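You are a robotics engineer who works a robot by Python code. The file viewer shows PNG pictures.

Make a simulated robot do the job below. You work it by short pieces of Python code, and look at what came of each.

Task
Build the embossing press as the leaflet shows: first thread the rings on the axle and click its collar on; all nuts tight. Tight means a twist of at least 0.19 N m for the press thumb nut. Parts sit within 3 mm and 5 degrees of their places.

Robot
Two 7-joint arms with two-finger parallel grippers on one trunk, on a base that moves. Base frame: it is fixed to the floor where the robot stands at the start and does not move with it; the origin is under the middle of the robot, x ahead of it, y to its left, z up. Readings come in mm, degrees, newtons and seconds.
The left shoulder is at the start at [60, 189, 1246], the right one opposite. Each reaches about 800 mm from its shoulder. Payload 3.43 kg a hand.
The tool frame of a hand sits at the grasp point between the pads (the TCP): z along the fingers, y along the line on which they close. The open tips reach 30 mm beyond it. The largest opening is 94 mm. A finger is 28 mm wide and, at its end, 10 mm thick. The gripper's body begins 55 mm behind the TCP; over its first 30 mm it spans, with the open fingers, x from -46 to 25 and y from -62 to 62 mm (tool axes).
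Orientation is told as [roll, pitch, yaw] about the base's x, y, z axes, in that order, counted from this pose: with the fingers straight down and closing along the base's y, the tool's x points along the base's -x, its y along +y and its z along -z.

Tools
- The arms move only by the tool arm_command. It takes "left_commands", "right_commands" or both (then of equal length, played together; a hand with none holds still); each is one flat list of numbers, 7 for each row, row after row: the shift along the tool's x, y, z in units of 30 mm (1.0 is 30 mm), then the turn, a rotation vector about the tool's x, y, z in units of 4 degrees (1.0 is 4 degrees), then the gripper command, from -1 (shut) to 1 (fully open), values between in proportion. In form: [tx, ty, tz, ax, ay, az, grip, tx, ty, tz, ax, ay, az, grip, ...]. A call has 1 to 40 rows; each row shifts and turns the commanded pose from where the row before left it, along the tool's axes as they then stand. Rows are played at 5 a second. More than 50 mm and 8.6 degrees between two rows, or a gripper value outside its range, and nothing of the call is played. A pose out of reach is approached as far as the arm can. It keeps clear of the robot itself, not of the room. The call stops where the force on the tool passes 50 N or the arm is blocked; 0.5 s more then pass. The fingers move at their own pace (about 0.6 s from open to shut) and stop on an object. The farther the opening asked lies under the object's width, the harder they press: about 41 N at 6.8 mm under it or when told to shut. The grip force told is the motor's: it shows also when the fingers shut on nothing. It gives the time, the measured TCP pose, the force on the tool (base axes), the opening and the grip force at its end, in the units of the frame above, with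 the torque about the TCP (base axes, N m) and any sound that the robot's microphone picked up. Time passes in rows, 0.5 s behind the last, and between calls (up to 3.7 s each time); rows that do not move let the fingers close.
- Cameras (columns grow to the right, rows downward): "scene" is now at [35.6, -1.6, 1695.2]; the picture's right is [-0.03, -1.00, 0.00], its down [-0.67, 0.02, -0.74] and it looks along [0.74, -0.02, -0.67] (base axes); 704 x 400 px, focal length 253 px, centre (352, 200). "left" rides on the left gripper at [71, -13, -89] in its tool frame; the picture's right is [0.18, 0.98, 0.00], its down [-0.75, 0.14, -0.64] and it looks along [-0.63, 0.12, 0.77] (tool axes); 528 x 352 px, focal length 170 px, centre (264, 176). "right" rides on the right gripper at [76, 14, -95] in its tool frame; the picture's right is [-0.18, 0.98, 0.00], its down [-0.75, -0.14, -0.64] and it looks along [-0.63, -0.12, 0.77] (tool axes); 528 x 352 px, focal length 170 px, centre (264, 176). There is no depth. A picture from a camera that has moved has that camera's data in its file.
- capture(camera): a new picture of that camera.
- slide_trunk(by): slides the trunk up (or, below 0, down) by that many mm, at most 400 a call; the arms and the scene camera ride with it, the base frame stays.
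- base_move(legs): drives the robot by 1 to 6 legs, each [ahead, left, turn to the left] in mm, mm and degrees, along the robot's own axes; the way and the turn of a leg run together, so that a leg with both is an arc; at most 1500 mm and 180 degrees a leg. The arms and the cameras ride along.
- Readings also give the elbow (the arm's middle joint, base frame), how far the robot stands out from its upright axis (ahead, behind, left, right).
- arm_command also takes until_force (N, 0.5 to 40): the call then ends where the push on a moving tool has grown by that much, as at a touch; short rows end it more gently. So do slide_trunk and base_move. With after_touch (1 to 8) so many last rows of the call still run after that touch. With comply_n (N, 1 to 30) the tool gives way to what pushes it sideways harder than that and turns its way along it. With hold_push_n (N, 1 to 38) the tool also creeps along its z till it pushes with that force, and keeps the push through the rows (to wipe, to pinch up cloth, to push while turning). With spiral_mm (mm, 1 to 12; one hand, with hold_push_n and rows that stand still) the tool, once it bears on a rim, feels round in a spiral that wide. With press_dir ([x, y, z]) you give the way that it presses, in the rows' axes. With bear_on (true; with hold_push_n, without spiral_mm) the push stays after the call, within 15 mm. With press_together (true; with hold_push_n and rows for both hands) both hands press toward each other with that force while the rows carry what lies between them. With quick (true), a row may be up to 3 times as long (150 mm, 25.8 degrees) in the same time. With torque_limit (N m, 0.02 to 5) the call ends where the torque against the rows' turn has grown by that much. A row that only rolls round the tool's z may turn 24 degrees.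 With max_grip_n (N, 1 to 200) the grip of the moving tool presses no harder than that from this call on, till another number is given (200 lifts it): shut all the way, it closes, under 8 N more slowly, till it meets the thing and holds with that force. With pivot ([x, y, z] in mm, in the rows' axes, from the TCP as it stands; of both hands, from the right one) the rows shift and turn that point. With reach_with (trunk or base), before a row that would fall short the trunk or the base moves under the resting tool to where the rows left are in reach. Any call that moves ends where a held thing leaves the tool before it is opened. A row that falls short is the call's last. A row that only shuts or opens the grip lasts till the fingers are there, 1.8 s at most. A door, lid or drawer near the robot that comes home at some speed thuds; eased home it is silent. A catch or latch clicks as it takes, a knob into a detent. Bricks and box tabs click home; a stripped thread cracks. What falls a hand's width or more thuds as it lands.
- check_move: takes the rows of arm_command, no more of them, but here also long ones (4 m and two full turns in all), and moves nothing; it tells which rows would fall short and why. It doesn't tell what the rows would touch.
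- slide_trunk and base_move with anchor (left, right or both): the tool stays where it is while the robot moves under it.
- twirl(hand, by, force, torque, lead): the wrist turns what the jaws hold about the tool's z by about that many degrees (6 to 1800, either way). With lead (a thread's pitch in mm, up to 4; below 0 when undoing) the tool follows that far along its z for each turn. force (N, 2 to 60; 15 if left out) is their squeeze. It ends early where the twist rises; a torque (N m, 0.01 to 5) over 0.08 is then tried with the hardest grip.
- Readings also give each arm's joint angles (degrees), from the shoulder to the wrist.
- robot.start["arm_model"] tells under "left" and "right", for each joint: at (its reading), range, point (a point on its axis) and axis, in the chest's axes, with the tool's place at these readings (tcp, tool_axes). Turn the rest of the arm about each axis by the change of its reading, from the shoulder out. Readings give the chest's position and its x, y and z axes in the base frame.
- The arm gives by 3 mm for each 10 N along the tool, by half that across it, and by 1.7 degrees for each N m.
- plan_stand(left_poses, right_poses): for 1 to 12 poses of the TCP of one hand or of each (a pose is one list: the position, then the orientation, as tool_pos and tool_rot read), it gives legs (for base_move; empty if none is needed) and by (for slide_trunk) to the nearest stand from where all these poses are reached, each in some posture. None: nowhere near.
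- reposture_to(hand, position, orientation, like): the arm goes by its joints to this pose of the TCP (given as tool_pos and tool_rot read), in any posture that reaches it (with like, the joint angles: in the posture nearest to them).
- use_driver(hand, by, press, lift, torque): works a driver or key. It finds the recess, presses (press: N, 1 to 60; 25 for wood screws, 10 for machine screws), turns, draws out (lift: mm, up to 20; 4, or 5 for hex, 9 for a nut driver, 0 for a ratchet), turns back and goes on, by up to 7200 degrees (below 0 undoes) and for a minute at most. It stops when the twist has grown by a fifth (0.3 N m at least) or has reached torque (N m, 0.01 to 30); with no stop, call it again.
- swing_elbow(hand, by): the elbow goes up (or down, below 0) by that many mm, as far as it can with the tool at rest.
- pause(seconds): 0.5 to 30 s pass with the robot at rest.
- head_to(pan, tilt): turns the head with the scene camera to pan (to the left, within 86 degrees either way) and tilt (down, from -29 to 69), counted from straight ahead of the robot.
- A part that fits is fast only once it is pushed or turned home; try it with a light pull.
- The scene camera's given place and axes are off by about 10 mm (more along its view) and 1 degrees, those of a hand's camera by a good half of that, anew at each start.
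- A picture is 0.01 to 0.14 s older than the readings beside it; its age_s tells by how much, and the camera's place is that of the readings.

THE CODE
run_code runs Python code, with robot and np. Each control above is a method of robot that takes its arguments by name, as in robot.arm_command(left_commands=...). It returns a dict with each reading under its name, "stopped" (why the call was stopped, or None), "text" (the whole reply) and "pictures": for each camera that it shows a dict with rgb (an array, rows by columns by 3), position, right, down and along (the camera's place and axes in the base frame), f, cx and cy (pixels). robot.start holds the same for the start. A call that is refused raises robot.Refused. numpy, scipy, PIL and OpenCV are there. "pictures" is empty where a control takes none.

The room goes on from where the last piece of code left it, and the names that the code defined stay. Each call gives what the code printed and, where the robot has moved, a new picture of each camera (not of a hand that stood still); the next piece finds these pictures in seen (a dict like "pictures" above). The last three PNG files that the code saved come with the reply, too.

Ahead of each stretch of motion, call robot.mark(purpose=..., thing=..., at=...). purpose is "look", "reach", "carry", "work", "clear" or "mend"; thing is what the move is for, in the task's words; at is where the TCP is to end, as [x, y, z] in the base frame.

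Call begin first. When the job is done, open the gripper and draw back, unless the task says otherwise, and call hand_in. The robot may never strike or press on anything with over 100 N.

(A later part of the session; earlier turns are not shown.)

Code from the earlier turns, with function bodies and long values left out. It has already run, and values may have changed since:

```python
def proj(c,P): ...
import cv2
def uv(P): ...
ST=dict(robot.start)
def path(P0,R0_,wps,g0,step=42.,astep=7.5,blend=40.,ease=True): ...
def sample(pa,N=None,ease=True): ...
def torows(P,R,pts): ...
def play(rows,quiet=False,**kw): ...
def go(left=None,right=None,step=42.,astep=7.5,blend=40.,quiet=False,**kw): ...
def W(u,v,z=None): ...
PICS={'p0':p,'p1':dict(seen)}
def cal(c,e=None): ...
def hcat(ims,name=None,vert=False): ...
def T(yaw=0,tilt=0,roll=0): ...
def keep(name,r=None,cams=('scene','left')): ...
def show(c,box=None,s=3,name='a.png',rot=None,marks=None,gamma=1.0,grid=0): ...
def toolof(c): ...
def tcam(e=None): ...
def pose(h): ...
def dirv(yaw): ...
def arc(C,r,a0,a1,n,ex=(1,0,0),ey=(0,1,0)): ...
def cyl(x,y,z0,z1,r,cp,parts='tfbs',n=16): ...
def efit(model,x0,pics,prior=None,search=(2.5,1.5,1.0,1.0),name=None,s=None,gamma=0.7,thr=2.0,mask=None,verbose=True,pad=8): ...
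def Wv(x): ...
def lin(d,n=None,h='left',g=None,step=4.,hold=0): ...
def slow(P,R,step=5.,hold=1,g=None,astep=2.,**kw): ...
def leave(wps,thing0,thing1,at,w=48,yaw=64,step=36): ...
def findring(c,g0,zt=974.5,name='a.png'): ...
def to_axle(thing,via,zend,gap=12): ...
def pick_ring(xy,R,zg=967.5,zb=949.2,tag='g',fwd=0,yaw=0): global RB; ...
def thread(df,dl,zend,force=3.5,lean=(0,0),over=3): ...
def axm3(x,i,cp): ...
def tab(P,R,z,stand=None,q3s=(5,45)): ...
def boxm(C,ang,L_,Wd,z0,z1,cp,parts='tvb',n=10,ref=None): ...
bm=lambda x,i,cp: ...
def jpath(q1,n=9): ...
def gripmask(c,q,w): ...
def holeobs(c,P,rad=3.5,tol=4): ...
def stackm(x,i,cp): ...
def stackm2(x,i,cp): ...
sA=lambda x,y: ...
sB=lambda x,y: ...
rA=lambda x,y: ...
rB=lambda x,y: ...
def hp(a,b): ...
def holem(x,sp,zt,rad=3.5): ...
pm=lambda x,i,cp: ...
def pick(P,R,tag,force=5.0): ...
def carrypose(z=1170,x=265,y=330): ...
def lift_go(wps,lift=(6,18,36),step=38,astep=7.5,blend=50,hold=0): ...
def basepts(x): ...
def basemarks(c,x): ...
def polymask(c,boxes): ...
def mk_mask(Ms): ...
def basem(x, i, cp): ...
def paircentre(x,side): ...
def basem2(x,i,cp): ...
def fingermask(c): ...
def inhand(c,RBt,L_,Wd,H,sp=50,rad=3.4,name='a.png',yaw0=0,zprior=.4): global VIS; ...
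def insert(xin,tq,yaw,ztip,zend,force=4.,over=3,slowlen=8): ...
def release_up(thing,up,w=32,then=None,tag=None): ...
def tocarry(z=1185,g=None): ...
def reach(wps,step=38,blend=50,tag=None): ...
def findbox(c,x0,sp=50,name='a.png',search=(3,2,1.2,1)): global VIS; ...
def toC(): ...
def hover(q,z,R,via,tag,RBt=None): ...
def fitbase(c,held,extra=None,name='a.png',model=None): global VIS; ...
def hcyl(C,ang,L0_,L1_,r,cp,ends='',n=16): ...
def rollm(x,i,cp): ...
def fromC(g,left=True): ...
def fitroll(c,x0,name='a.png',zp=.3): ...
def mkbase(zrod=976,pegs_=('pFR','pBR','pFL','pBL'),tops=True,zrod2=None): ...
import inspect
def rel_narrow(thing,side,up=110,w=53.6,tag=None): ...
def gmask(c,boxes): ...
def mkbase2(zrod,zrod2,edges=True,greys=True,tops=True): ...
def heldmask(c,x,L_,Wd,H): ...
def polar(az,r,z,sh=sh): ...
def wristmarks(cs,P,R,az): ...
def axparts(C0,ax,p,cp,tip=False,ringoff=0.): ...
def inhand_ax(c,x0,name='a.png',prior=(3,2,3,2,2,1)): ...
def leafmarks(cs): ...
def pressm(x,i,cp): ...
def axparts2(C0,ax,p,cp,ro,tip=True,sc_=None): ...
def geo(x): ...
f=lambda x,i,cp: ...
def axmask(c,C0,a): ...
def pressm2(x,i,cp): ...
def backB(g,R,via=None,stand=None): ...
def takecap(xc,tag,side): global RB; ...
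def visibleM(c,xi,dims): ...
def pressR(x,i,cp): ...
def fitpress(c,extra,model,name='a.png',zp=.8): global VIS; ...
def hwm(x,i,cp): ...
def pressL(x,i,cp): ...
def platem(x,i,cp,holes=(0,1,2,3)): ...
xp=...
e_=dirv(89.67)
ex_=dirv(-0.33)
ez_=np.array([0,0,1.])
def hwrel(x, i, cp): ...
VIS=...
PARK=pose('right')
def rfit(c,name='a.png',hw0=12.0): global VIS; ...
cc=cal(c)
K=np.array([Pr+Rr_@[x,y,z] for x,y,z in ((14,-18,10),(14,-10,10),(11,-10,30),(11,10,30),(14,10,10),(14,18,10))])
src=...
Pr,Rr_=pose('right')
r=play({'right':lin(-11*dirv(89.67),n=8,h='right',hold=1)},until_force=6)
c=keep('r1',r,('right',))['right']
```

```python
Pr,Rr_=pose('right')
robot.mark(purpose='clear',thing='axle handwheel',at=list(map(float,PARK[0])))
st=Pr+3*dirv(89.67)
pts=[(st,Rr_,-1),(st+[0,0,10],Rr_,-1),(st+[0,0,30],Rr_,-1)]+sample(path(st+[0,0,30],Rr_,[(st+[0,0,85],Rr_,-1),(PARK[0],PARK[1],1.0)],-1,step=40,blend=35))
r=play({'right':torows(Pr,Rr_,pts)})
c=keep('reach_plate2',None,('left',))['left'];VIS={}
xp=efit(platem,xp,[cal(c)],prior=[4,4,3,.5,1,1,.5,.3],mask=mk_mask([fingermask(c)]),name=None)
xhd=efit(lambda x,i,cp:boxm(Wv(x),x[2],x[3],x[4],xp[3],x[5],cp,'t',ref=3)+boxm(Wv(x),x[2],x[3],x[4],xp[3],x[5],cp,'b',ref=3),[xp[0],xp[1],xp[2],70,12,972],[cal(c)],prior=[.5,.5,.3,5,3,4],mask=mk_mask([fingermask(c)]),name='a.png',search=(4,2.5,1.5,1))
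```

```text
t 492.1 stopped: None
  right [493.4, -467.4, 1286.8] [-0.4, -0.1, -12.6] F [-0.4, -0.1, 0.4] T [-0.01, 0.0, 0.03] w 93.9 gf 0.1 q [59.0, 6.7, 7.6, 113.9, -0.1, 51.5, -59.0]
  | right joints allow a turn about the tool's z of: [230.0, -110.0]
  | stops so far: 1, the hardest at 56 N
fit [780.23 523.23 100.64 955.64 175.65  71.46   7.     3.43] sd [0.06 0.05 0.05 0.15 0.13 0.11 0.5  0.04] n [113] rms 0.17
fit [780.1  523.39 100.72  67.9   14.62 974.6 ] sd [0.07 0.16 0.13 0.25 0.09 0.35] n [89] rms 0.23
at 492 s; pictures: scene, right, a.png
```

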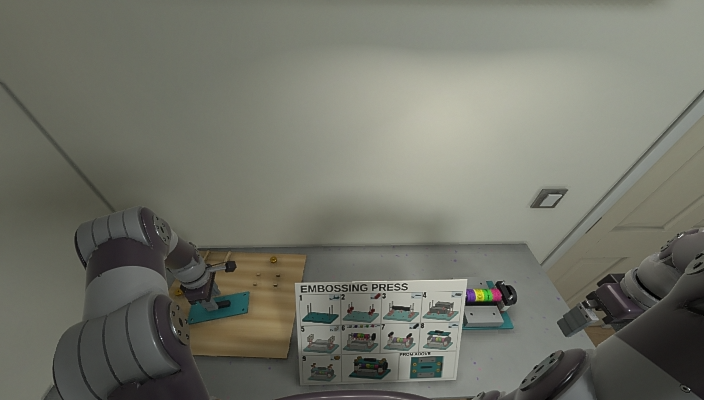

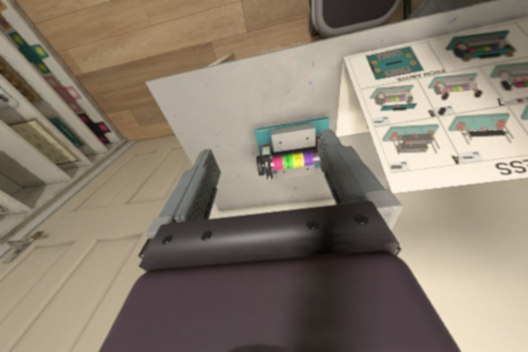

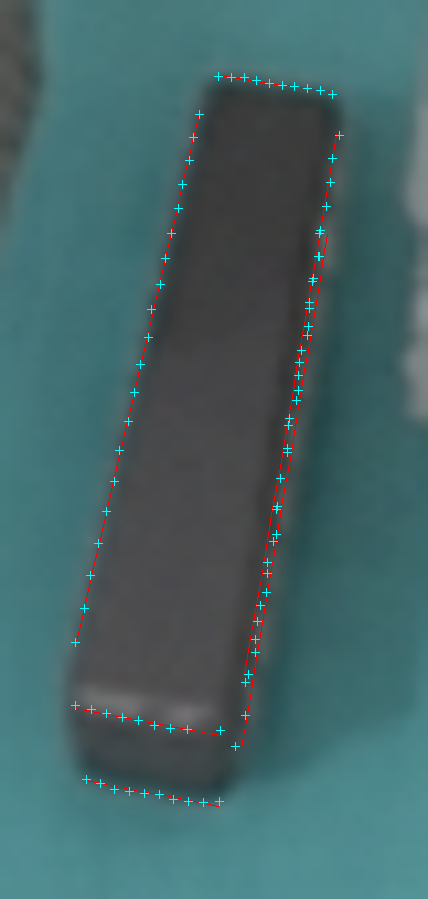

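```python
Rt_=T(xp[2],0)
robot.mark(purpose='reach',thing='top plate',at=list(map(float,W(xp[0],xp[1],990))))
c=pick(W(xp[0],xp[1],990),Rt_,'plate')
assert 11<ST['left_grip_width']<17
def inhand_plate(c,RBt,name='a.png',zp=.4):
    global VIS
    Pt,Rt=toolof(c);b=uv(Pt+Rt@RBt);yaw=np.degrees(np.arctan2(-Rt[1,0],-Rt[0,0]))+12.5;VIS={}
    x=efit(platem,[b[0],b[1],yaw,b[2]+6.6,175.7,71.5,6.6,3.42],[cal(c)],prior=[2,2,1,zp,.2,.2,.01,.1],mask=mk_mask([polymask(c,[(-35,35,-8,8,14,35)])]),name=name,search=(2.5,1.5,1))
    rb_=Rt.T@(W(x[0],x[1],x[3]-6.6)-Pt);print('pred',b,round(yaw,2),'in tool',rb_);return np.array([x[0],x[1],x[2],x[3]-6.6]),rb_
Pt,Rt=pose('left');RB=Rt.T@(W(xp[0],xp[1],949.2)-Pt);RB[1]=0
xi,RB=inhand_plate(c,RB,name=None,zp=.7)
R90=T(89.67,0)
robot.mark(purpose='carry',thing='top plate',at=list(map(float,W(778.6,-301.7,1029.3+RB[2]))))
r=lift_go([(W(750,505,1095),Rt_),(carrypose(1185),R90)],hold=1)
assert ST['left_grip_width']>11
toC()
c=hover(W(778.6,-301.7),1061,R90,[(W(690,-305,1150),R90)],'q33')
xi,RB=inhand_plate(c,RB,name='b.png')
```

```text
t 494.0 stopped: None
  left [876.0, 340.7, 989.7] [0.1, 0.0, 88.2] F [-0.2, 0.1, 0.7] T [0.02, -0.02, 0.02] w 35.8 gf 0.0 q [30.4, 48.1, 32.0, 76.0, -0.1, 23.9, 70.5]
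  | left joints allow a turn about the tool's z of: [240.0, -100.0]
  | stops so far: 1, the hardest at 56 N
  miss uvz [ 2.29 -2.38 -0.07] deg [ 0.02  0.19 -0.02] | reading-cam [-0.7   1.57 -0.23]
t 494.5 stopped: None
  left [875.5, 340.3, 989.4] [0.1, -0.1, 88.1] F [-0.5, -0.8, 0.6] T [0.19, 0.08, 0.01] w 15.5 gf 40.8 q [30.4, 48.0, 32.1, 76.1, -0.1, 23.8, 70.4]
  | left joints allow a turn about the tool's z of: [240.0, -100.0]
  | stops so far: 1, the hardest at 56 N
fit [781.8  522.83 100.64 956.99 175.78  71.46   6.6    3.56] sd [0.06 0.04 0.05 0.22 0.1  0.12 0.01 0.03] n [82] rms 0.2
pred [781.47 523.46 949.2 ] 100.64 in tool [-0.91 -0.21 40.63]
every row is in reach 12
t 497.3 stopped: None
  left [704.8, 304.3, 1184.0] [-0.1, 0.0, 77.4] F [0.3, 0.3, -3.4] T [0.04, -0.05, -0.01] w 15.5 gf 40.8 q [34.9, -5.7, 34.1, 123.4, 0.3, 28.2, 54.8]
  | left joints allow a turn about the tool's z of: [220.0, -110.0]
  | stops so far: 1, the hardest at 56 N
  miss uvz [-0.64  0.57 -1.83] deg [-0.16 -0.06  0.16] | reading-cam [-1.04 -0.11  0.83]
t 501.8 stopped: None
  | stops so far: 1, the hardest at 56 N
  base [ 146.3  -650.4   -12.49] [147.0, -650.2, -12.6] chest [146.3, -650.4, 1328.6] out [319.0, 265.0, 382.0, 532.0]
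[ 283.6  -603.32    0.  ]
every row is in reach 13
t 504.6 stopped: None
  left [695.8, -464.1, 1099.8] [0.1, 0.0, 77.1] F [0.8, -0.1, -3.2] T [-0.02, 0.05, 0.0] w 15.5 gf 40.9 q [14.5, 37.1, 25.9, 78.7, 0.0, 38.2, 75.1]
  | left joints allow a turn about the tool's z of: [240.0, -90.0]
  | stops so far: 1, the hardest at 56 N
  miss uvz [-0.28  1.28 -0.35] deg [ 0.16 -0.01 -0.07] | reading-cam [ 1.35 -1.51 -1.48]
fit [ 778.24 -300.34   89.65 1067.41  175.55   71.7     6.6     3.6 ] sd [0.07 0.05 0.06 0.21 0.12 0.12 0.01 0.04] n [82] rms 0.26
pred [ 778.3  -300.3  1060.66] 89.6 in tool [-0.87 -0.14 40.48]
at 505 s; pictures: scene, right, left, b.png
```

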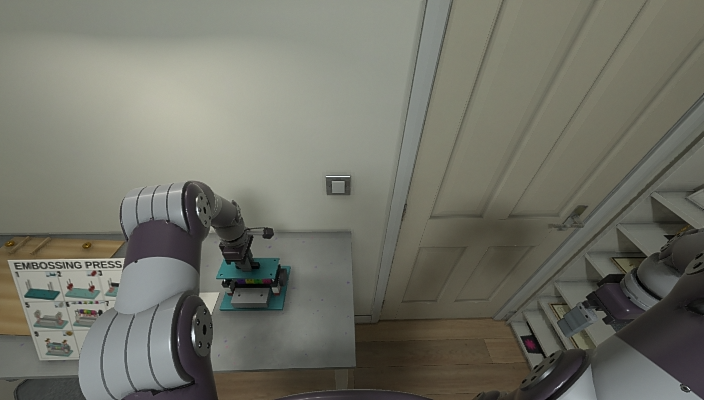

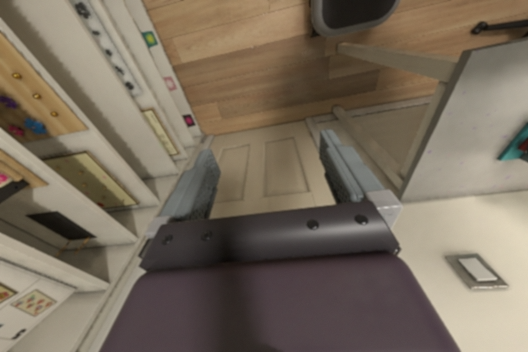

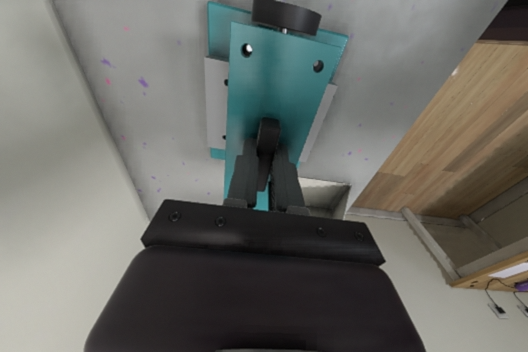

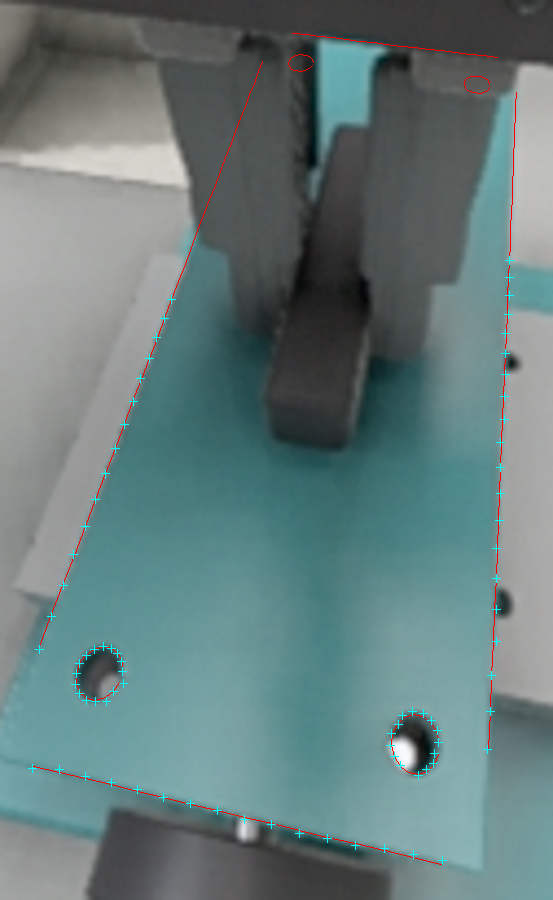

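```python
def pressP(x,i,cp):
    a_=np.radians(x[2]);E_=boxm(Wv(x),x[2],x[6],x[7],x[3]-10,x[3],cp,'t',16)
    out=[E_[2],(E_[1][0][-3:],E_[1][1][-3:]),(E_[3][0][:3],E_[3][1][:3])]
    for s_ in (-1,1):
        C=[x[0]+s_*50*np.cos(a_),x[1]+s_*50*np.sin(a_),x[2]+90]
        out+=boxm(W(*C[:2]),C[2],109.6,49.7,x[3],x[3]+32.7,cp,'t',ref=s_)+holem(C,70,x[3]+32.7,3.25)
    return out
M=gmask(c,[(xi[0],xi[1],36,88,xi[3],xi[3]+6.6),(778,-398,29,7,985,1038)])
xb=fitpress(c,M,pressP,zp=.6)
cc=cal(c);rods,_=basepts(xb);ims=[]
a_=np.radians(xi[2]);n_=np.array([-np.sin(a_),np.cos(a_)])
for k,s_ in (('FR',1),('BR',-1)):
    hm=holem([*(xi[:2]+25*s_*n_),xi[2]],150,xi[3]+6.6,3.5)[1]
    q_=proj(cc,hm[0]).mean(0);b=(int(q_[0])-9,int(q_[1])-9,int(q_[0])+10,int(q_[1])+10)
    ims.append(show(c,b,36,None,gamma=.7,marks=[(proj(cc,hm[0]),(255,0,0)),(proj(cc,arc([*rods[k],xb[3]+96],2.3,0,6.28,20)[0]),(0,255,255))]))
hcat(ims,'b.png');print(xi)
```

```text
fit [ 776.78 -300.82   -0.31  957.29 1050.5   968.    154.99  195.13    2.9 ] sd [0.06 0.08 0.05 0.15 0.5  1.   0.19 0.16 0.05] n [63] rms 0.16
[ 778.24 -300.34   89.65 1060.81]
at 505 s; pictures: a.png, b.png
```

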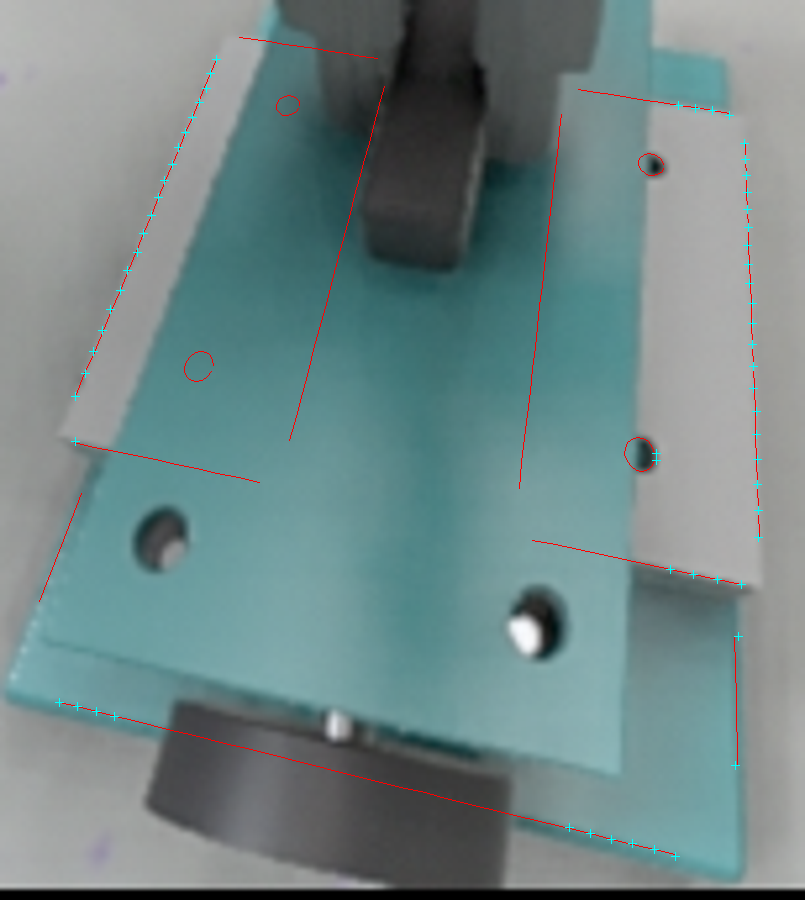

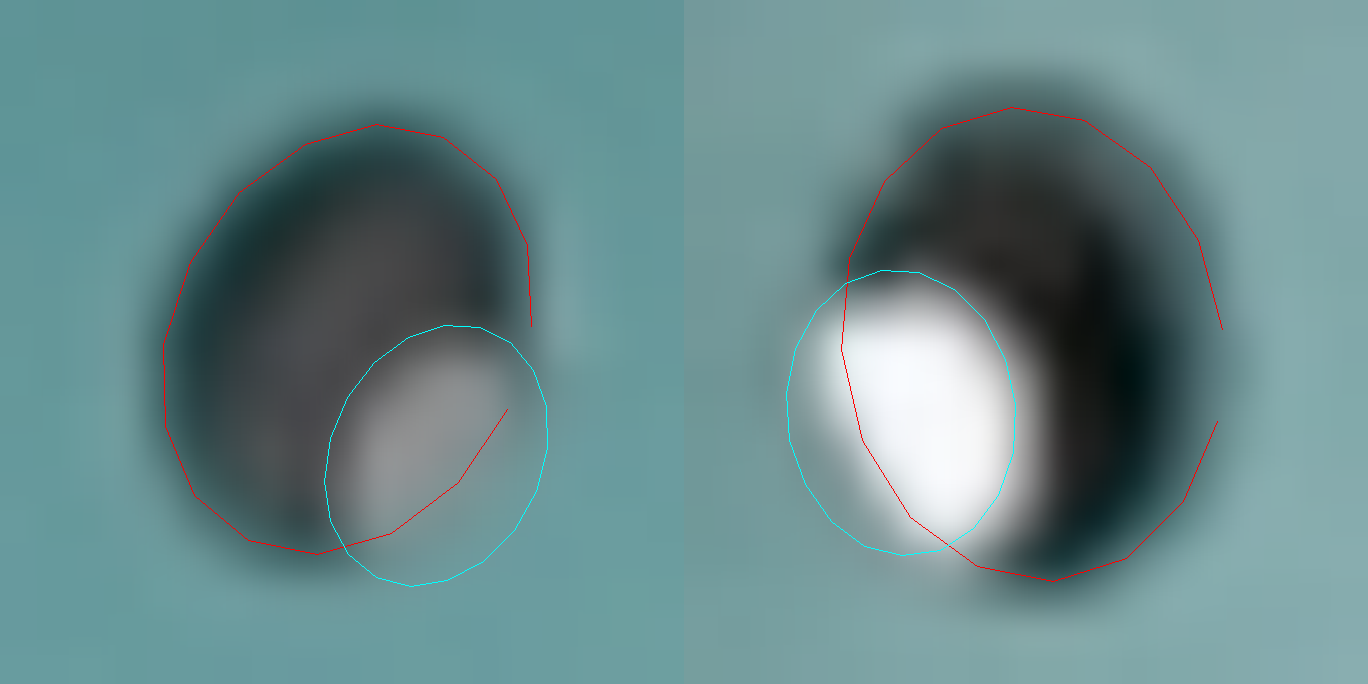

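```python
r=insert(xi,[777.1,-301.0],89.68,1054,1030.2,force=6,slowlen=20)
```

```text
t 508.6 stopped: stopped in row 17 (left hand): the force on the tool changed by as much as was asked; the commanded pose now lies on the row's line, as far along as the tool got
  left [693.6, -463.4, 1071.3] [0.1, -0.1, 77.1] F [0.6, -0.2, -0.4] T [0.07, 0.07, 0.0] w 15.5 gf 41.3 q [14.5, 40.3, 27.1, 77.4, 0.0, 35.2, 75.1]
  | left joints allow a turn about the tool's z of: [240.0, -90.0]
  | stops so far: 1, the hardest at 56 N
  | stopped in row 17 (left hand): the force on the tool changed by as much as was asked; the commanded pose now lies on the row's line, as far along as the tool got
part bottom at [ 776.62 -301.32 1033.13]
at 509 s; pictures: scene, left
```

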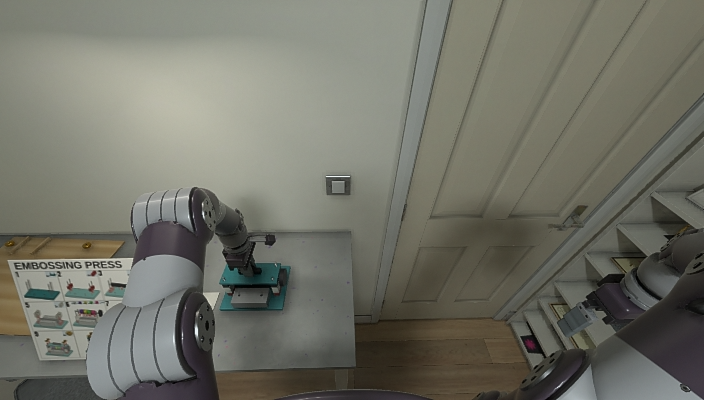

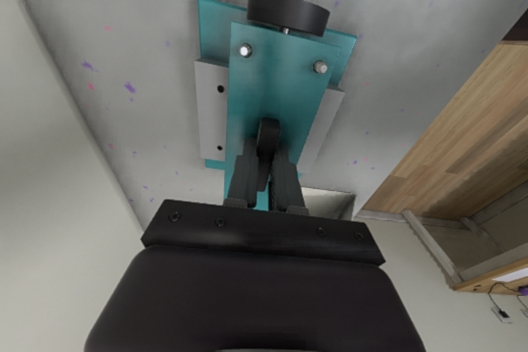

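```python
c=keep('q34',None)['left']
xi2,RB2=inhand_plate(c,RB,name=None)
M=gmask(c,[(xi2[0],xi2[1],36,88,xi2[3],xi2[3]+6.6),(778,-398,29,7,985,1038)])
xb=fitpress(c,M,pressP,zp=2,name=None);print('plate bottom over base top',xi2[3]-xb[3])
show(c,(190,0,370,110),8,'a.png',gamma=.7)
show(PICS['q34']['scene'],(205,245,305,320),13,'b.png',gamma=.6)
```

```text
fit [ 776.69 -301.     89.65 1040.1   175.82   71.59    6.6     3.44] sd [0.07 0.06 0.07 0.24 0.12 0.13 0.01 0.05] n [74] rms 0.28
pred [ 776.62 -301.32 1033.13] 89.61 in tool [-1.19 -0.21 40.11]
fit [ 776.73 -301.63   -0.31  958.17 1050.5   968.    155.07  195.29    2.9 ] sd [0.05 0.06 0.04 0.12 0.5  1.   0.19 0.14 0.05] n [101] rms 0.22
plate bottom over base top 75.33045968472891
at 509 s; pictures: a.png, b.png
```

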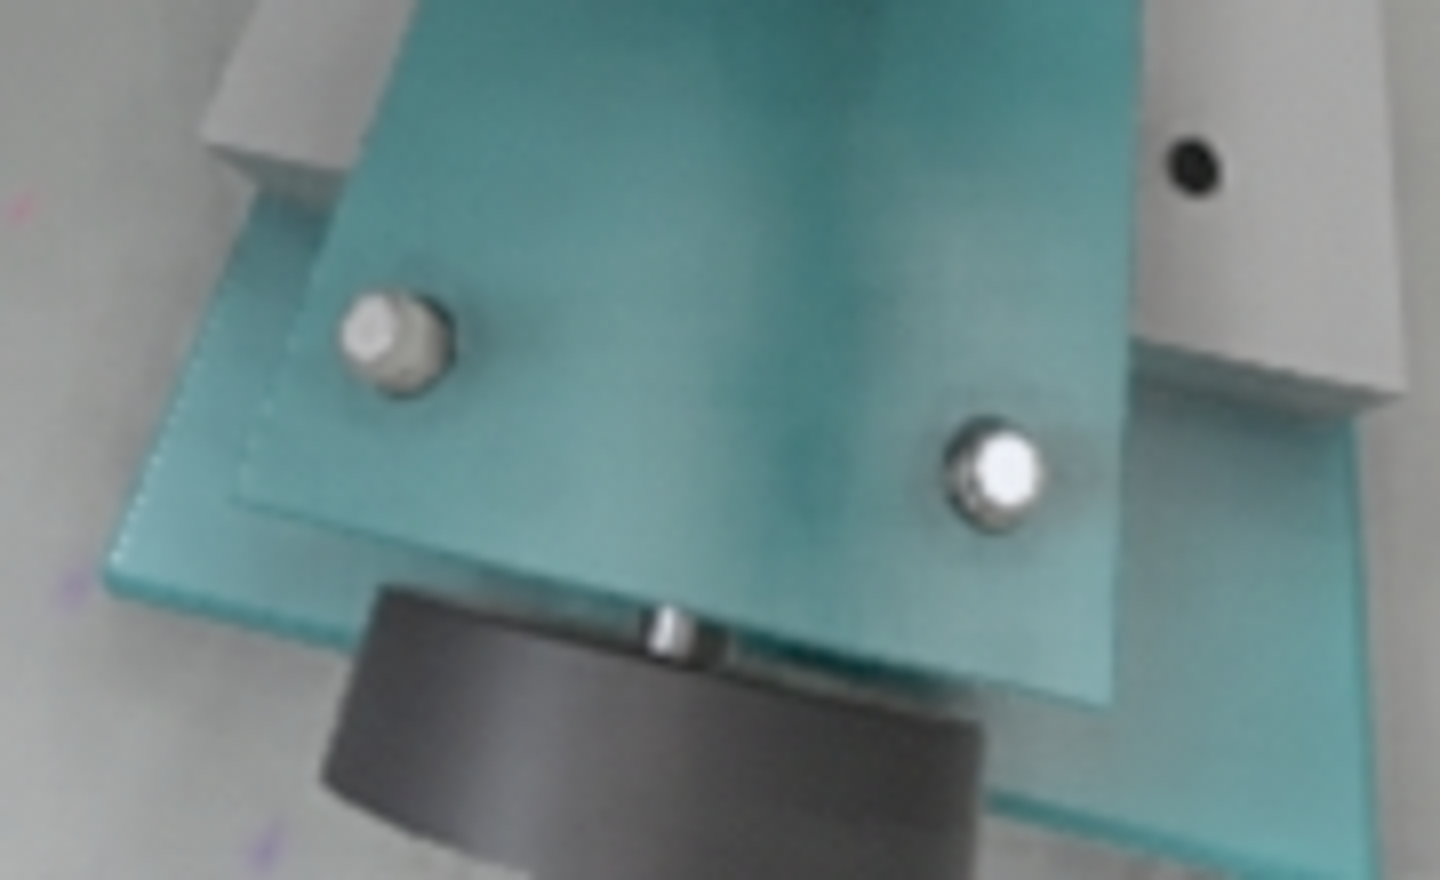

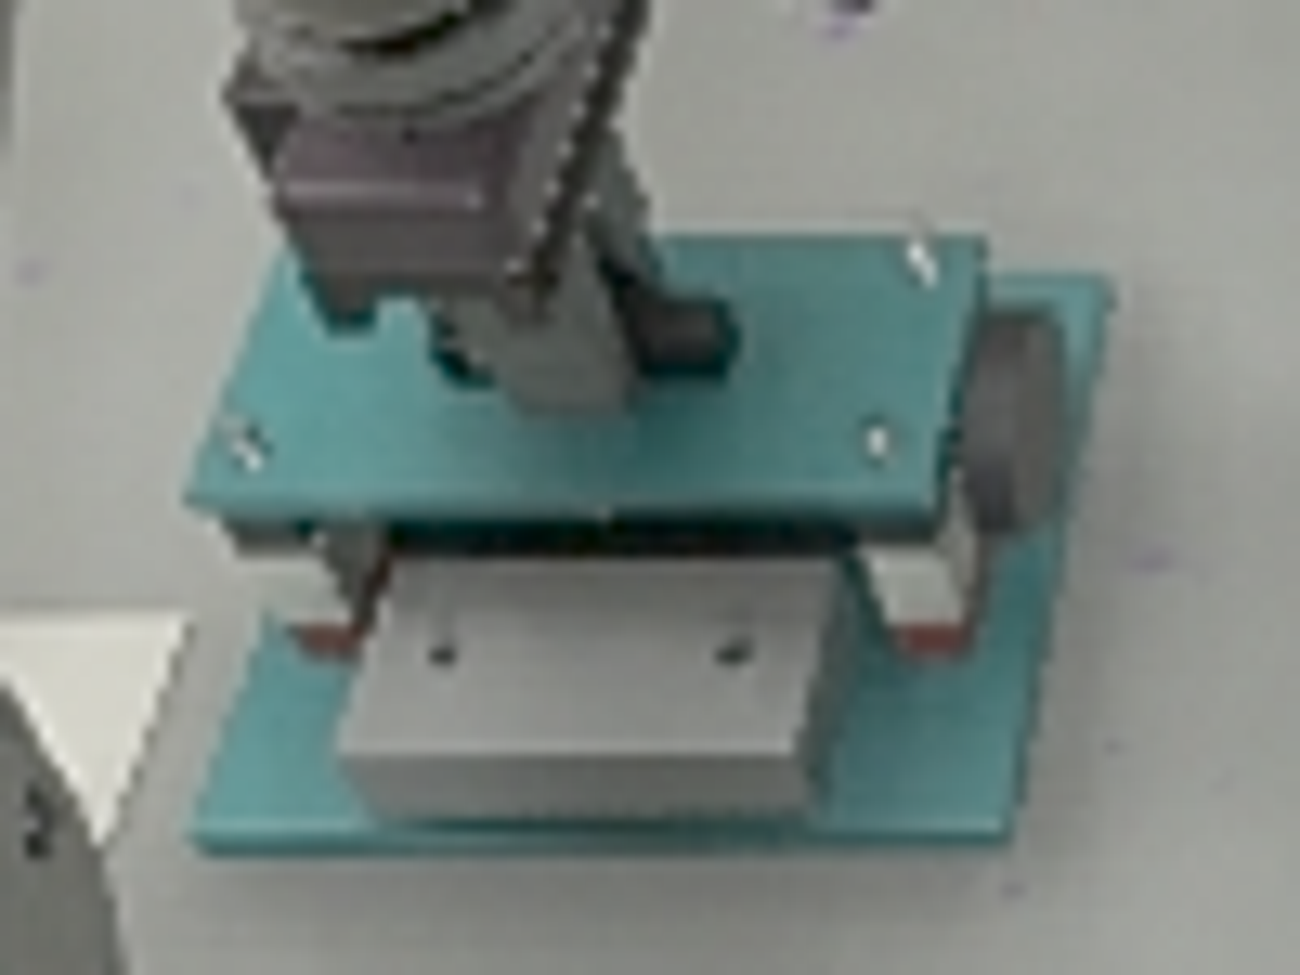

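```python
c=release_up('top plate',42,w=34,tag='q35');cc=cal(c)
VIS={}
def topm(x,i,cp):
    out=platem([x[0],x[1],x[2],x[3],175.7,71.5,6.6,3.45],i,cp)
    e=dirv(x[2]);ex=dirv(x[2]-90);Cw=W(x[0],x[1],x[3]-26.7)-(75+x[4])*e
    out+=[arc(Cw,28.67,np.radians(50),np.radians(130),20,ex,ez_),arc(Cw-x[5]*e,28.67,np.radians(50),np.radians(130),20,ex,ez_)]
    return out
MM=polymask(c,[])
xt=efit(topm,[777.5,-301.5,89.67,1036.5,15.3,12.9],[cc],prior=[3,3,.5,3,2,.3],mask=mk_mask([MM]),name='b.png',search=(3,2,1.2,1))
xb=fitpress(c,gmask(c,[(xt[0],xt[1],36,88,xt[3]-6.6,xt[3]),(778,-398,29,7,985,1038)]),pressP,zp=2,name=None);print('plate top over base top',xt[3]-xb[3])
```

```text
t 510.3 stopped: None
  left [693.1, -464.1, 1114.1] [0.1, -0.1, 77.1] F [0.6, 0.2, 0.3] T [0.0, 0.0, 0.01] w 34.8 gf 0.1 q [14.4, 35.3, 25.5, 79.5, -0.1, 39.7, 75.3]
  | left joints allow a turn about the tool's z of: [240.0, -90.0]
  | stops so far: 1, the hardest at 56 N
fit [ 779.23 -300.86   89.42 1038.19   15.9    12.94] sd [0.07 0.05 0.06 0.14 0.07 0.06] n [132] rms 0.27
fit [ 779.3  -301.29   -0.31  957.01 1050.5   968.    155.08  195.19    2.9 ] sd [0.05 0.07 0.05 0.16 0.5  1.   0.19 0.15 0.05] n [93] rms 0.2
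plate top over base top 81.17498901366207
at 510 s; pictures: scene, left, b.png
```

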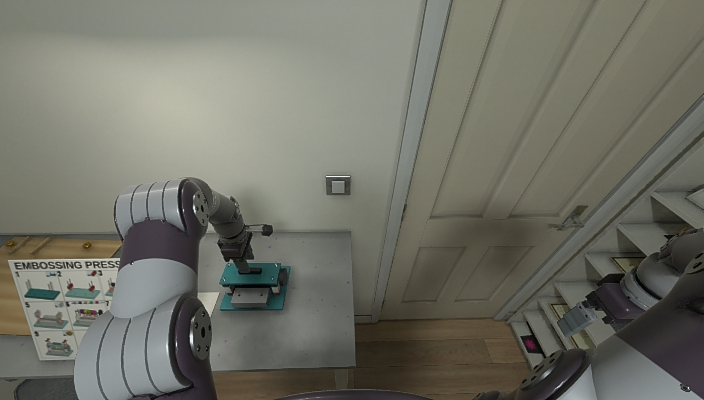

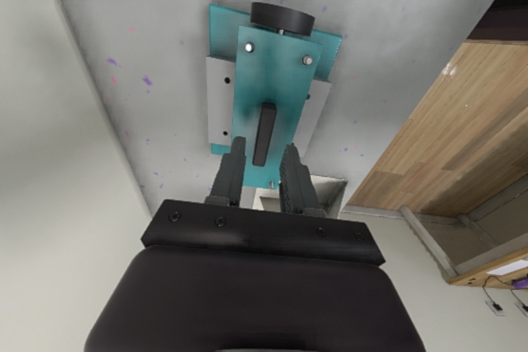

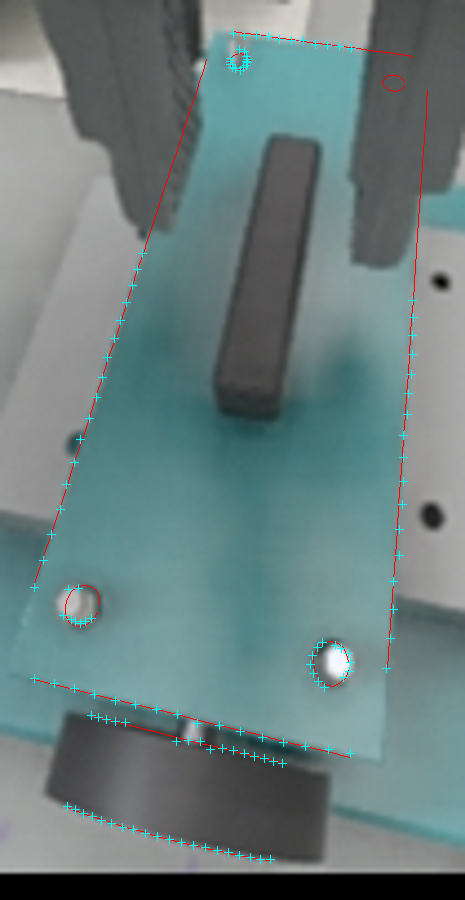

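```python
R90=T(89.67,0)
robot.mark(purpose='mend',thing='axle handwheel',at=list(map(float,W(778.3,-417.4,1042))))
r=go(left=[(W(778.3,-423.5,1112),R90,-1),(W(778.3,-423.5,1080),R90,-1)],step=34,blend=14)
c=keep('q36',r,('left',))['left'];print(uv(pose('left')[0]))
def hwout(c,name='a.png',f0=15.5):
    global VIS
    cc=cal(c);VIS={}
    def f(x,i,cp):
        e=dirv(89.67);ex=dirv(-.33);C=W(x[0],x[1],x[2]);out=[]
        E_=boxm(Wv(x),-.33,155,195,0,x[2],cp,'t',16);out+=[E_[2],(E_[1][0][-4:],E_[1][1][-4:]),(E_[3][0][:4],E_[3][1][:4])]
        P_=boxm(W(x[0],x[1]+x[4]),89.67,175.7,71.5,0,x[2]+80.6,cp,'t',16);out+=[P_[0],P_[2],(P_[1][0][:3],P_[1][1][:3]),(P_[1][0][-3:],P_[1][1][-3:])]
        for s_ in (-1,1):
            G_=boxm(W(x[0]+s_*50,x[1]-s_*.29),89.67,109.6,49.7,0,x[2]+32.7,cp,'t',ref=s_);out+=[G_[0 if s_<0 else 2]]+holem([x[0]+s_*50,x[1]-s_*.29,89.67],70,x[2]+32.7,3.25)[1:]
        Cw=C+[0,0,52.9]-(75+x[3]+12.9)*e
        out+=[arc(Cw,28.67,np.radians(185),np.radians(355),40,ex,ez_)]
        return out
    x=efit(f,[778.8,-301.5,956.6,f0,0.4],[cc],prior=[3,3,1.0,2,.3],mask=mk_mask([polymask(c,[])]),name=name,search=(3,2,1.2,1))
    Pt,Rt=toolof(c);print('handwheel inner face from rods',x[3],'finger side gap',(x[1]-75-x[3]-12.9)-(uv(Pt)[1]+14));return x
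x=hwout(c)
```

```text
t 512.0 stopped: None
  left [666.2, -581.3, 1080.5] [0.1, 0.1, 77.2] F [-0.4, -0.5, 0.5] T [0.01, -0.01, 0.0] w 0.0 gf 31.5 q [-1.1, 36.5, 28.7, 81.2, 0.3, 33.5, 90.6]
  | left joints allow a turn about the tool's z of: [260.0, -80.0]
  | stops so far: 1, the hardest at 56 N
[ 776.07 -423.08 1081.2 ]
fit [ 777.64 -305.09  958.07   12.77    0.4 ] sd [0.08 0.18 0.3  0.23 0.3 ] n [84] rms 0.27
handwheel inner face from rods 12.77211970160384 finger side gap 3.32023632172735
at 512 s; pictures: scene, left, a.png
```

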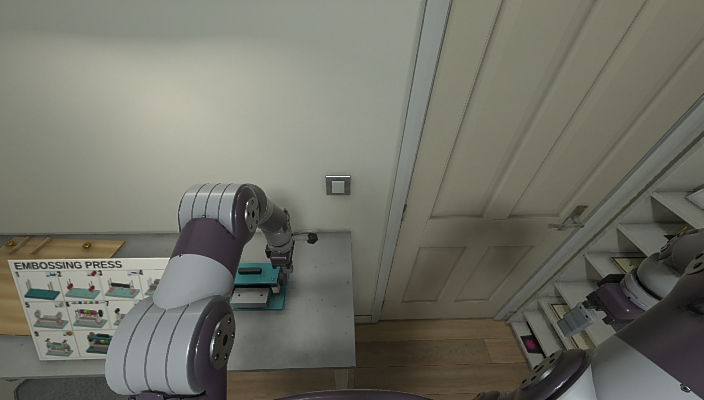

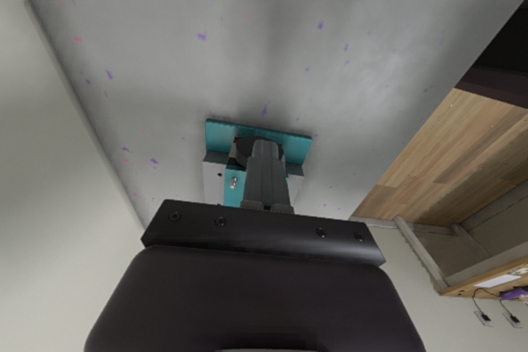

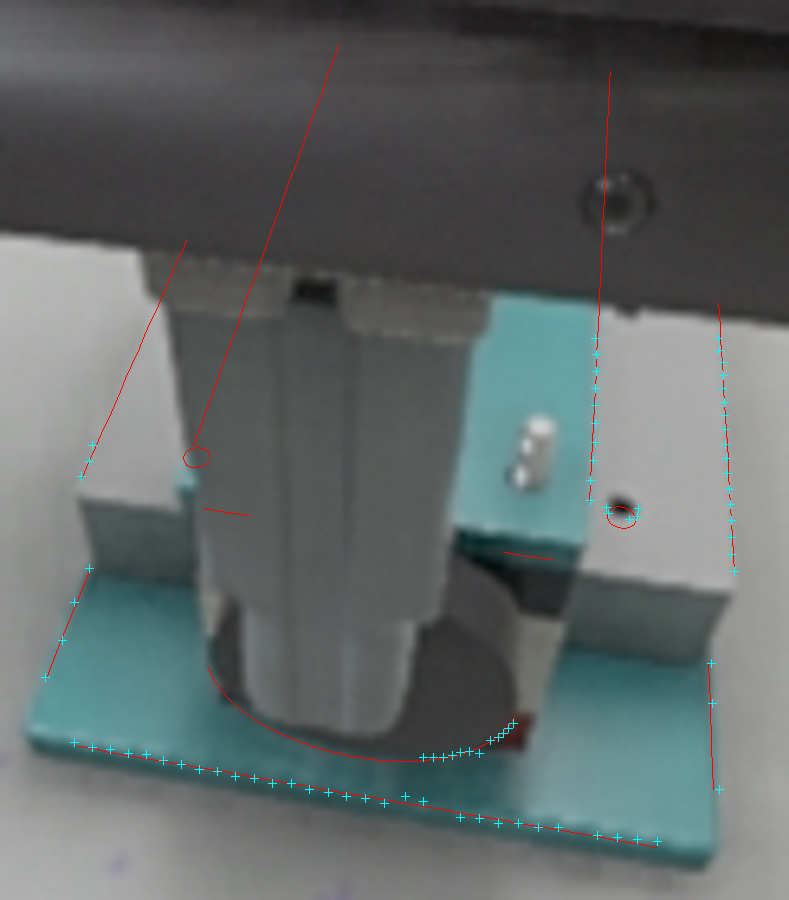

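```python
r=slow(W(777.8,-422.5,1046),R90,step=6,until_force=4);assert not r['stopped']
c=keep('q37',r,('left',))['left']
def hwout(c,name='a.png',f0=15.5):
    global VIS
    cc=cal(c);VIS={}
    def f(x,i,cp):
        e=dirv(89.67);ex=dirv(-.33);C=W(x[0],x[1],x[2]);out=[]
        P_=boxm(W(x[0],x[1]+.4),89.67,175.7,71.5,0,x[2]+80.6,cp,'t',24);out+=[P_[2],P_[1]]
        for s_ in (-1,1):
            G_=boxm(W(x[0]+s_*50,x[1]-s_*.29),89.67,109.6,49.7,0,x[2]+32.7,cp,'t',16,ref=s_)
            sl=slice(0,7) if s_<0 else slice(-9,None)
            out+=[G_[0 if s_<0 else 2],(G_[1][0][sl],G_[1][1][sl])]
        out+=holem([x[0]+50,x[1]-.29,89.67],70,x[2]+32.7,3.25)[1:]
        Cw=C+[0,0,52.9]-(75+x[3]+12.9)*e
        out+=[arc(Cw,28.67,np.radians(170),np.radians(372),60,ex,ez_)]
        return out
    tc=tcam();M=np.zeros(c['rgb'].shape[:2],np.uint8)
    for K in ([[x,y,z] for x in (-14,14) for y,z in ((-10,30),(10,30),(-11,5),(11,5))],[[x,y,z] for x in (-14,15) for y,z in ((-14,12),(14,12),(-20,-55),(20,-55))],[[x,y,z] for x in (-25,24) for y in (-46,46) for z in (-57,-80)]):
        cv2.fillConvexPoly(M,np.round(cv2.convexHull(proj(tc,np.array(K,float)).astype(np.float32))-.5).astype(np.int32),1)
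    M=cv2.dilate(M,np.ones((5,5),np.uint8))
    x=efit(f,[778.4,-301.5,956.6,f0],[cc],prior=[3,3,.8,2],mask=mk_mask([M]),name=name,search=(3,2,1.2,1))
    Pt,Rt=toolof(c);print('handwheel inner face from rods',x[3],'finger side gap',(x[1]-75-x[3]-12.9)-(uv(Pt)[1]+14));return x
x=hwout(PICS['q36']['left'],'b.png');x=hwout(c)
```

```text
t 513.8 stopped: None
  left [669.7, -582.2, 1044.3] [0.1, 0.1, 77.2] F [0.3, -0.4, 0.7] T [0.01, 0.02, -0.01] w 0.0 gf 32.0 q [-1.1, 41.8, 29.6, 78.1, 0.3, 30.5, 90.5]
  | left joints allow a turn about the tool's z of: [260.0, -80.0]
  | stops so far: 1, the hardest at 56 N
  miss uvz [ 1.24 -0.75 -1.39] deg [-0.13  0.16  0.11] | reading-cam [ 0.74 -0.37 -0.31]
fit [ 777.83 -301.25  957.06   15.63] sd [0.08 0.28 0.32 0.18] n [118] rms 0.21
handwheel inner face from rods 15.629934702363679 finger side gap 4.297822305423892
fit [ 777.01 -302.43  956.91   15.86] sd [0.08 0.27 0.26 0.23] n [70] rms 0.22
handwheel inner face from rods 15.861893083150651 finger side gap 3.061469002549188
at 514 s; pictures: scene, left, b.png, a.png
```

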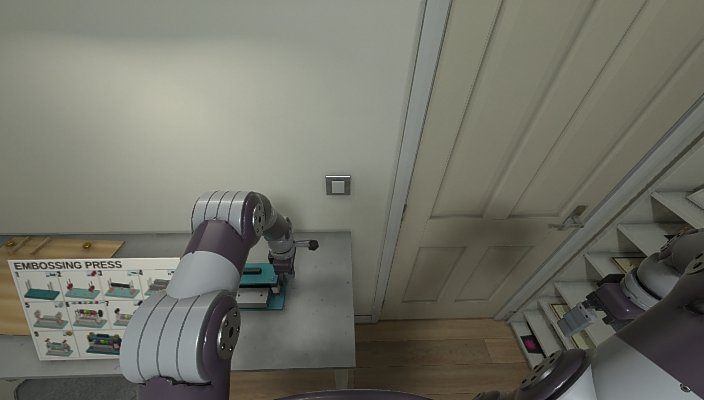

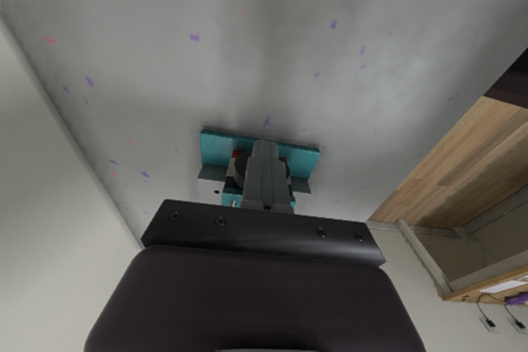

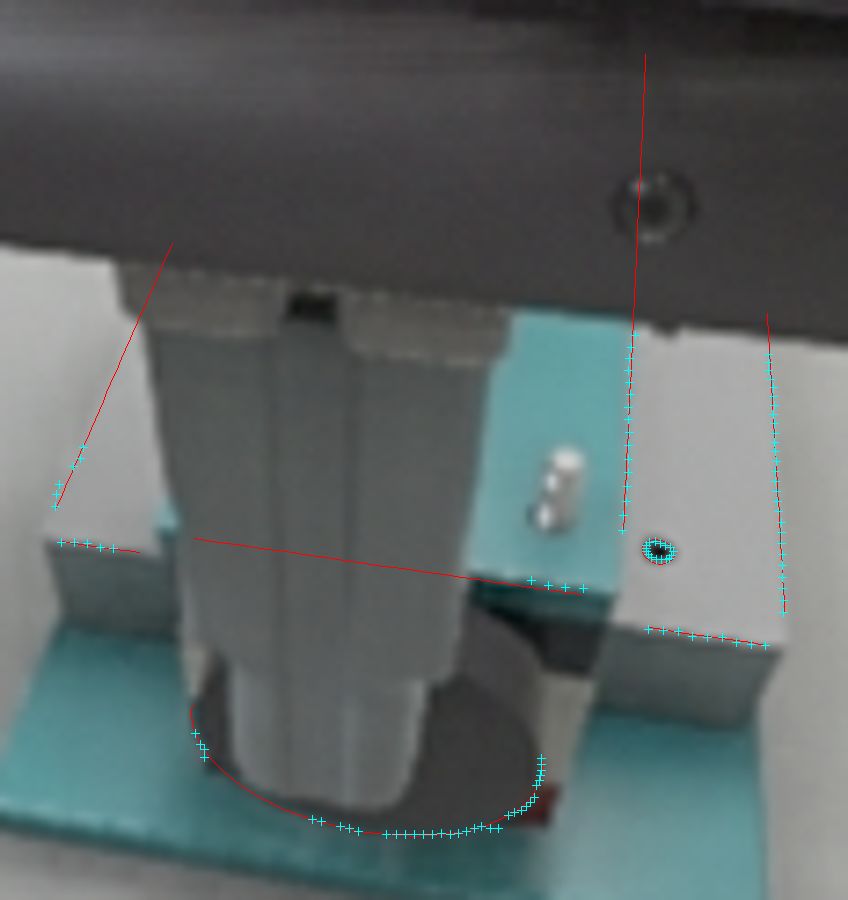

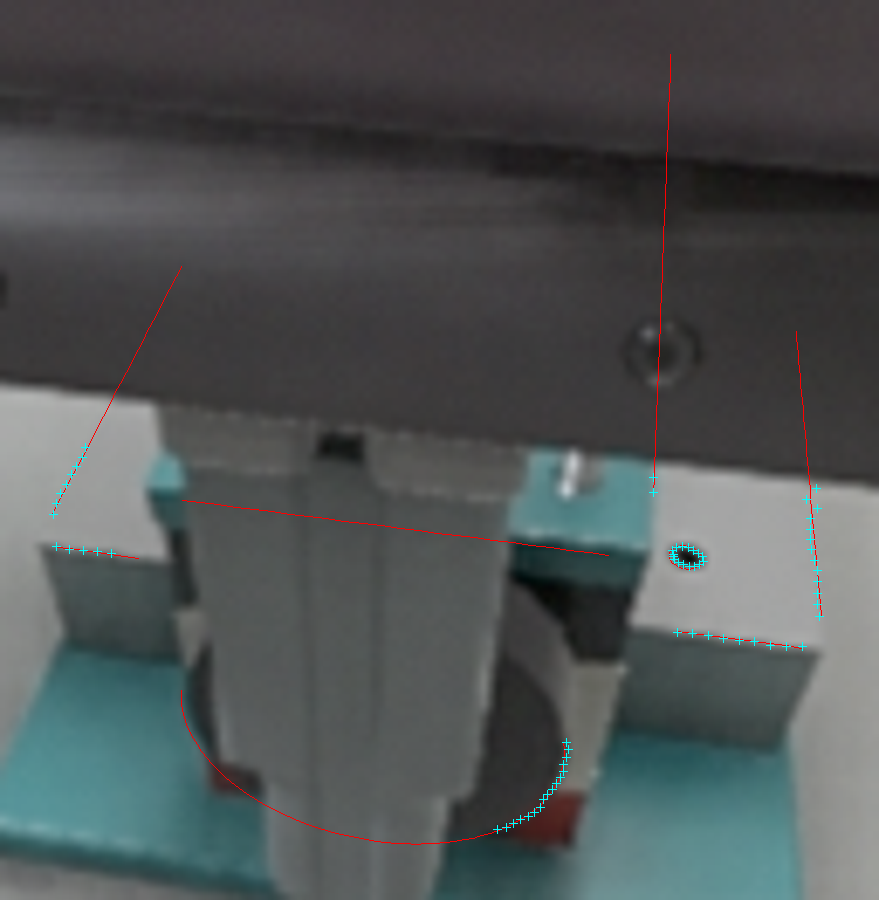

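```python
r=play({'left':lin(4.4*dirv(89.67),n=4,hold=2)},until_force=6)
c=keep('q38',r,('left',))['left'];x=hwout(c,f0=14.8)
```

```text
t 515.1 stopped: None
  left [668.9, -578.5, 1045.7] [0.1, 0.1, 77.2] F [-0.2, -0.1, -0.3] T [0.01, -0.02, -0.01] w 0.0 gf 31.7 q [-0.6, 41.7, 29.6, 78.2, 0.3, 30.4, 89.9]
  | left joints allow a turn about the tool's z of: [260.0, -80.0]
  | stops so far: 1, the hardest at 56 N
fit [ 777.46 -301.85  957.17   15.77] sd [0.09 0.3  0.3  0.25] n [74] rms 0.21
handwheel inner face from rods 15.771621607035637 finger side gap -0.18091654121064948
at 515 s; pictures: scene, left, a.png
```

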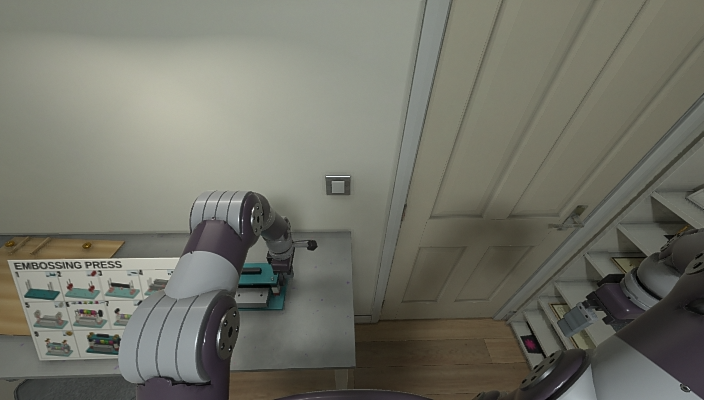

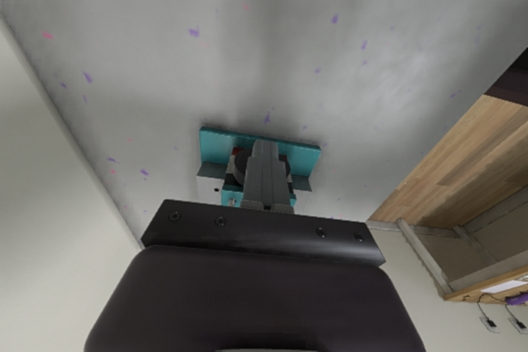

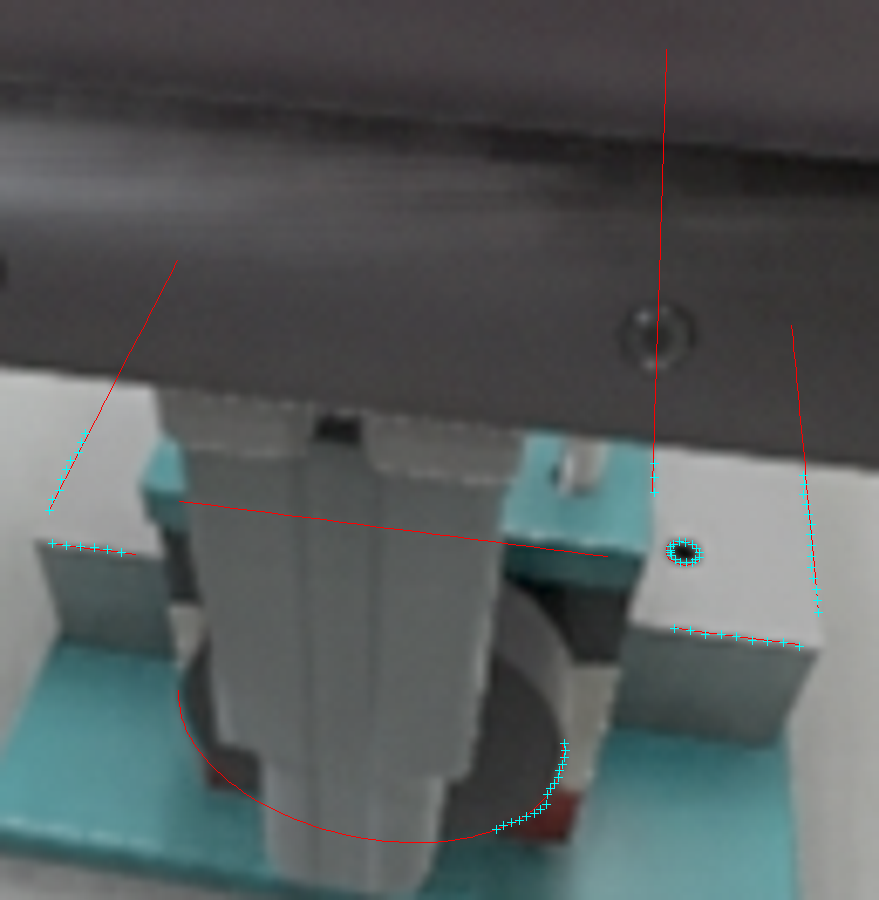

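```python
r=play({'left':lin(2.0*dirv(89.67),n=2,hold=2)},until_force=6)
c=keep('q39',r,('left',))['left'];x=hwout(c,f0=14.8)
```

```text
t 516.3 stopped: None
  left [670.1, -576.3, 1045.6] [0.1, 0.1, 77.2] F [-0.4, -0.7, -0.5] T [-0.03, 0.0, 0.02] w 0.0 gf 32.4 q [-0.3, 41.7, 29.6, 78.2, 0.4, 30.4, 89.7]
  | left joints allow a turn about the tool's z of: [260.0, -80.0]
  | stops so far: 1, the hardest at 56 N
fit [ 777.72 -301.9   957.16   14.35] sd [0.09 0.31 0.31 0.2 ] n [76] rms 0.22
handwheel inner face from rods 14.345892945461324 finger side gap -0.26327561948971834
at 516 s; pictures: scene, a.png
```

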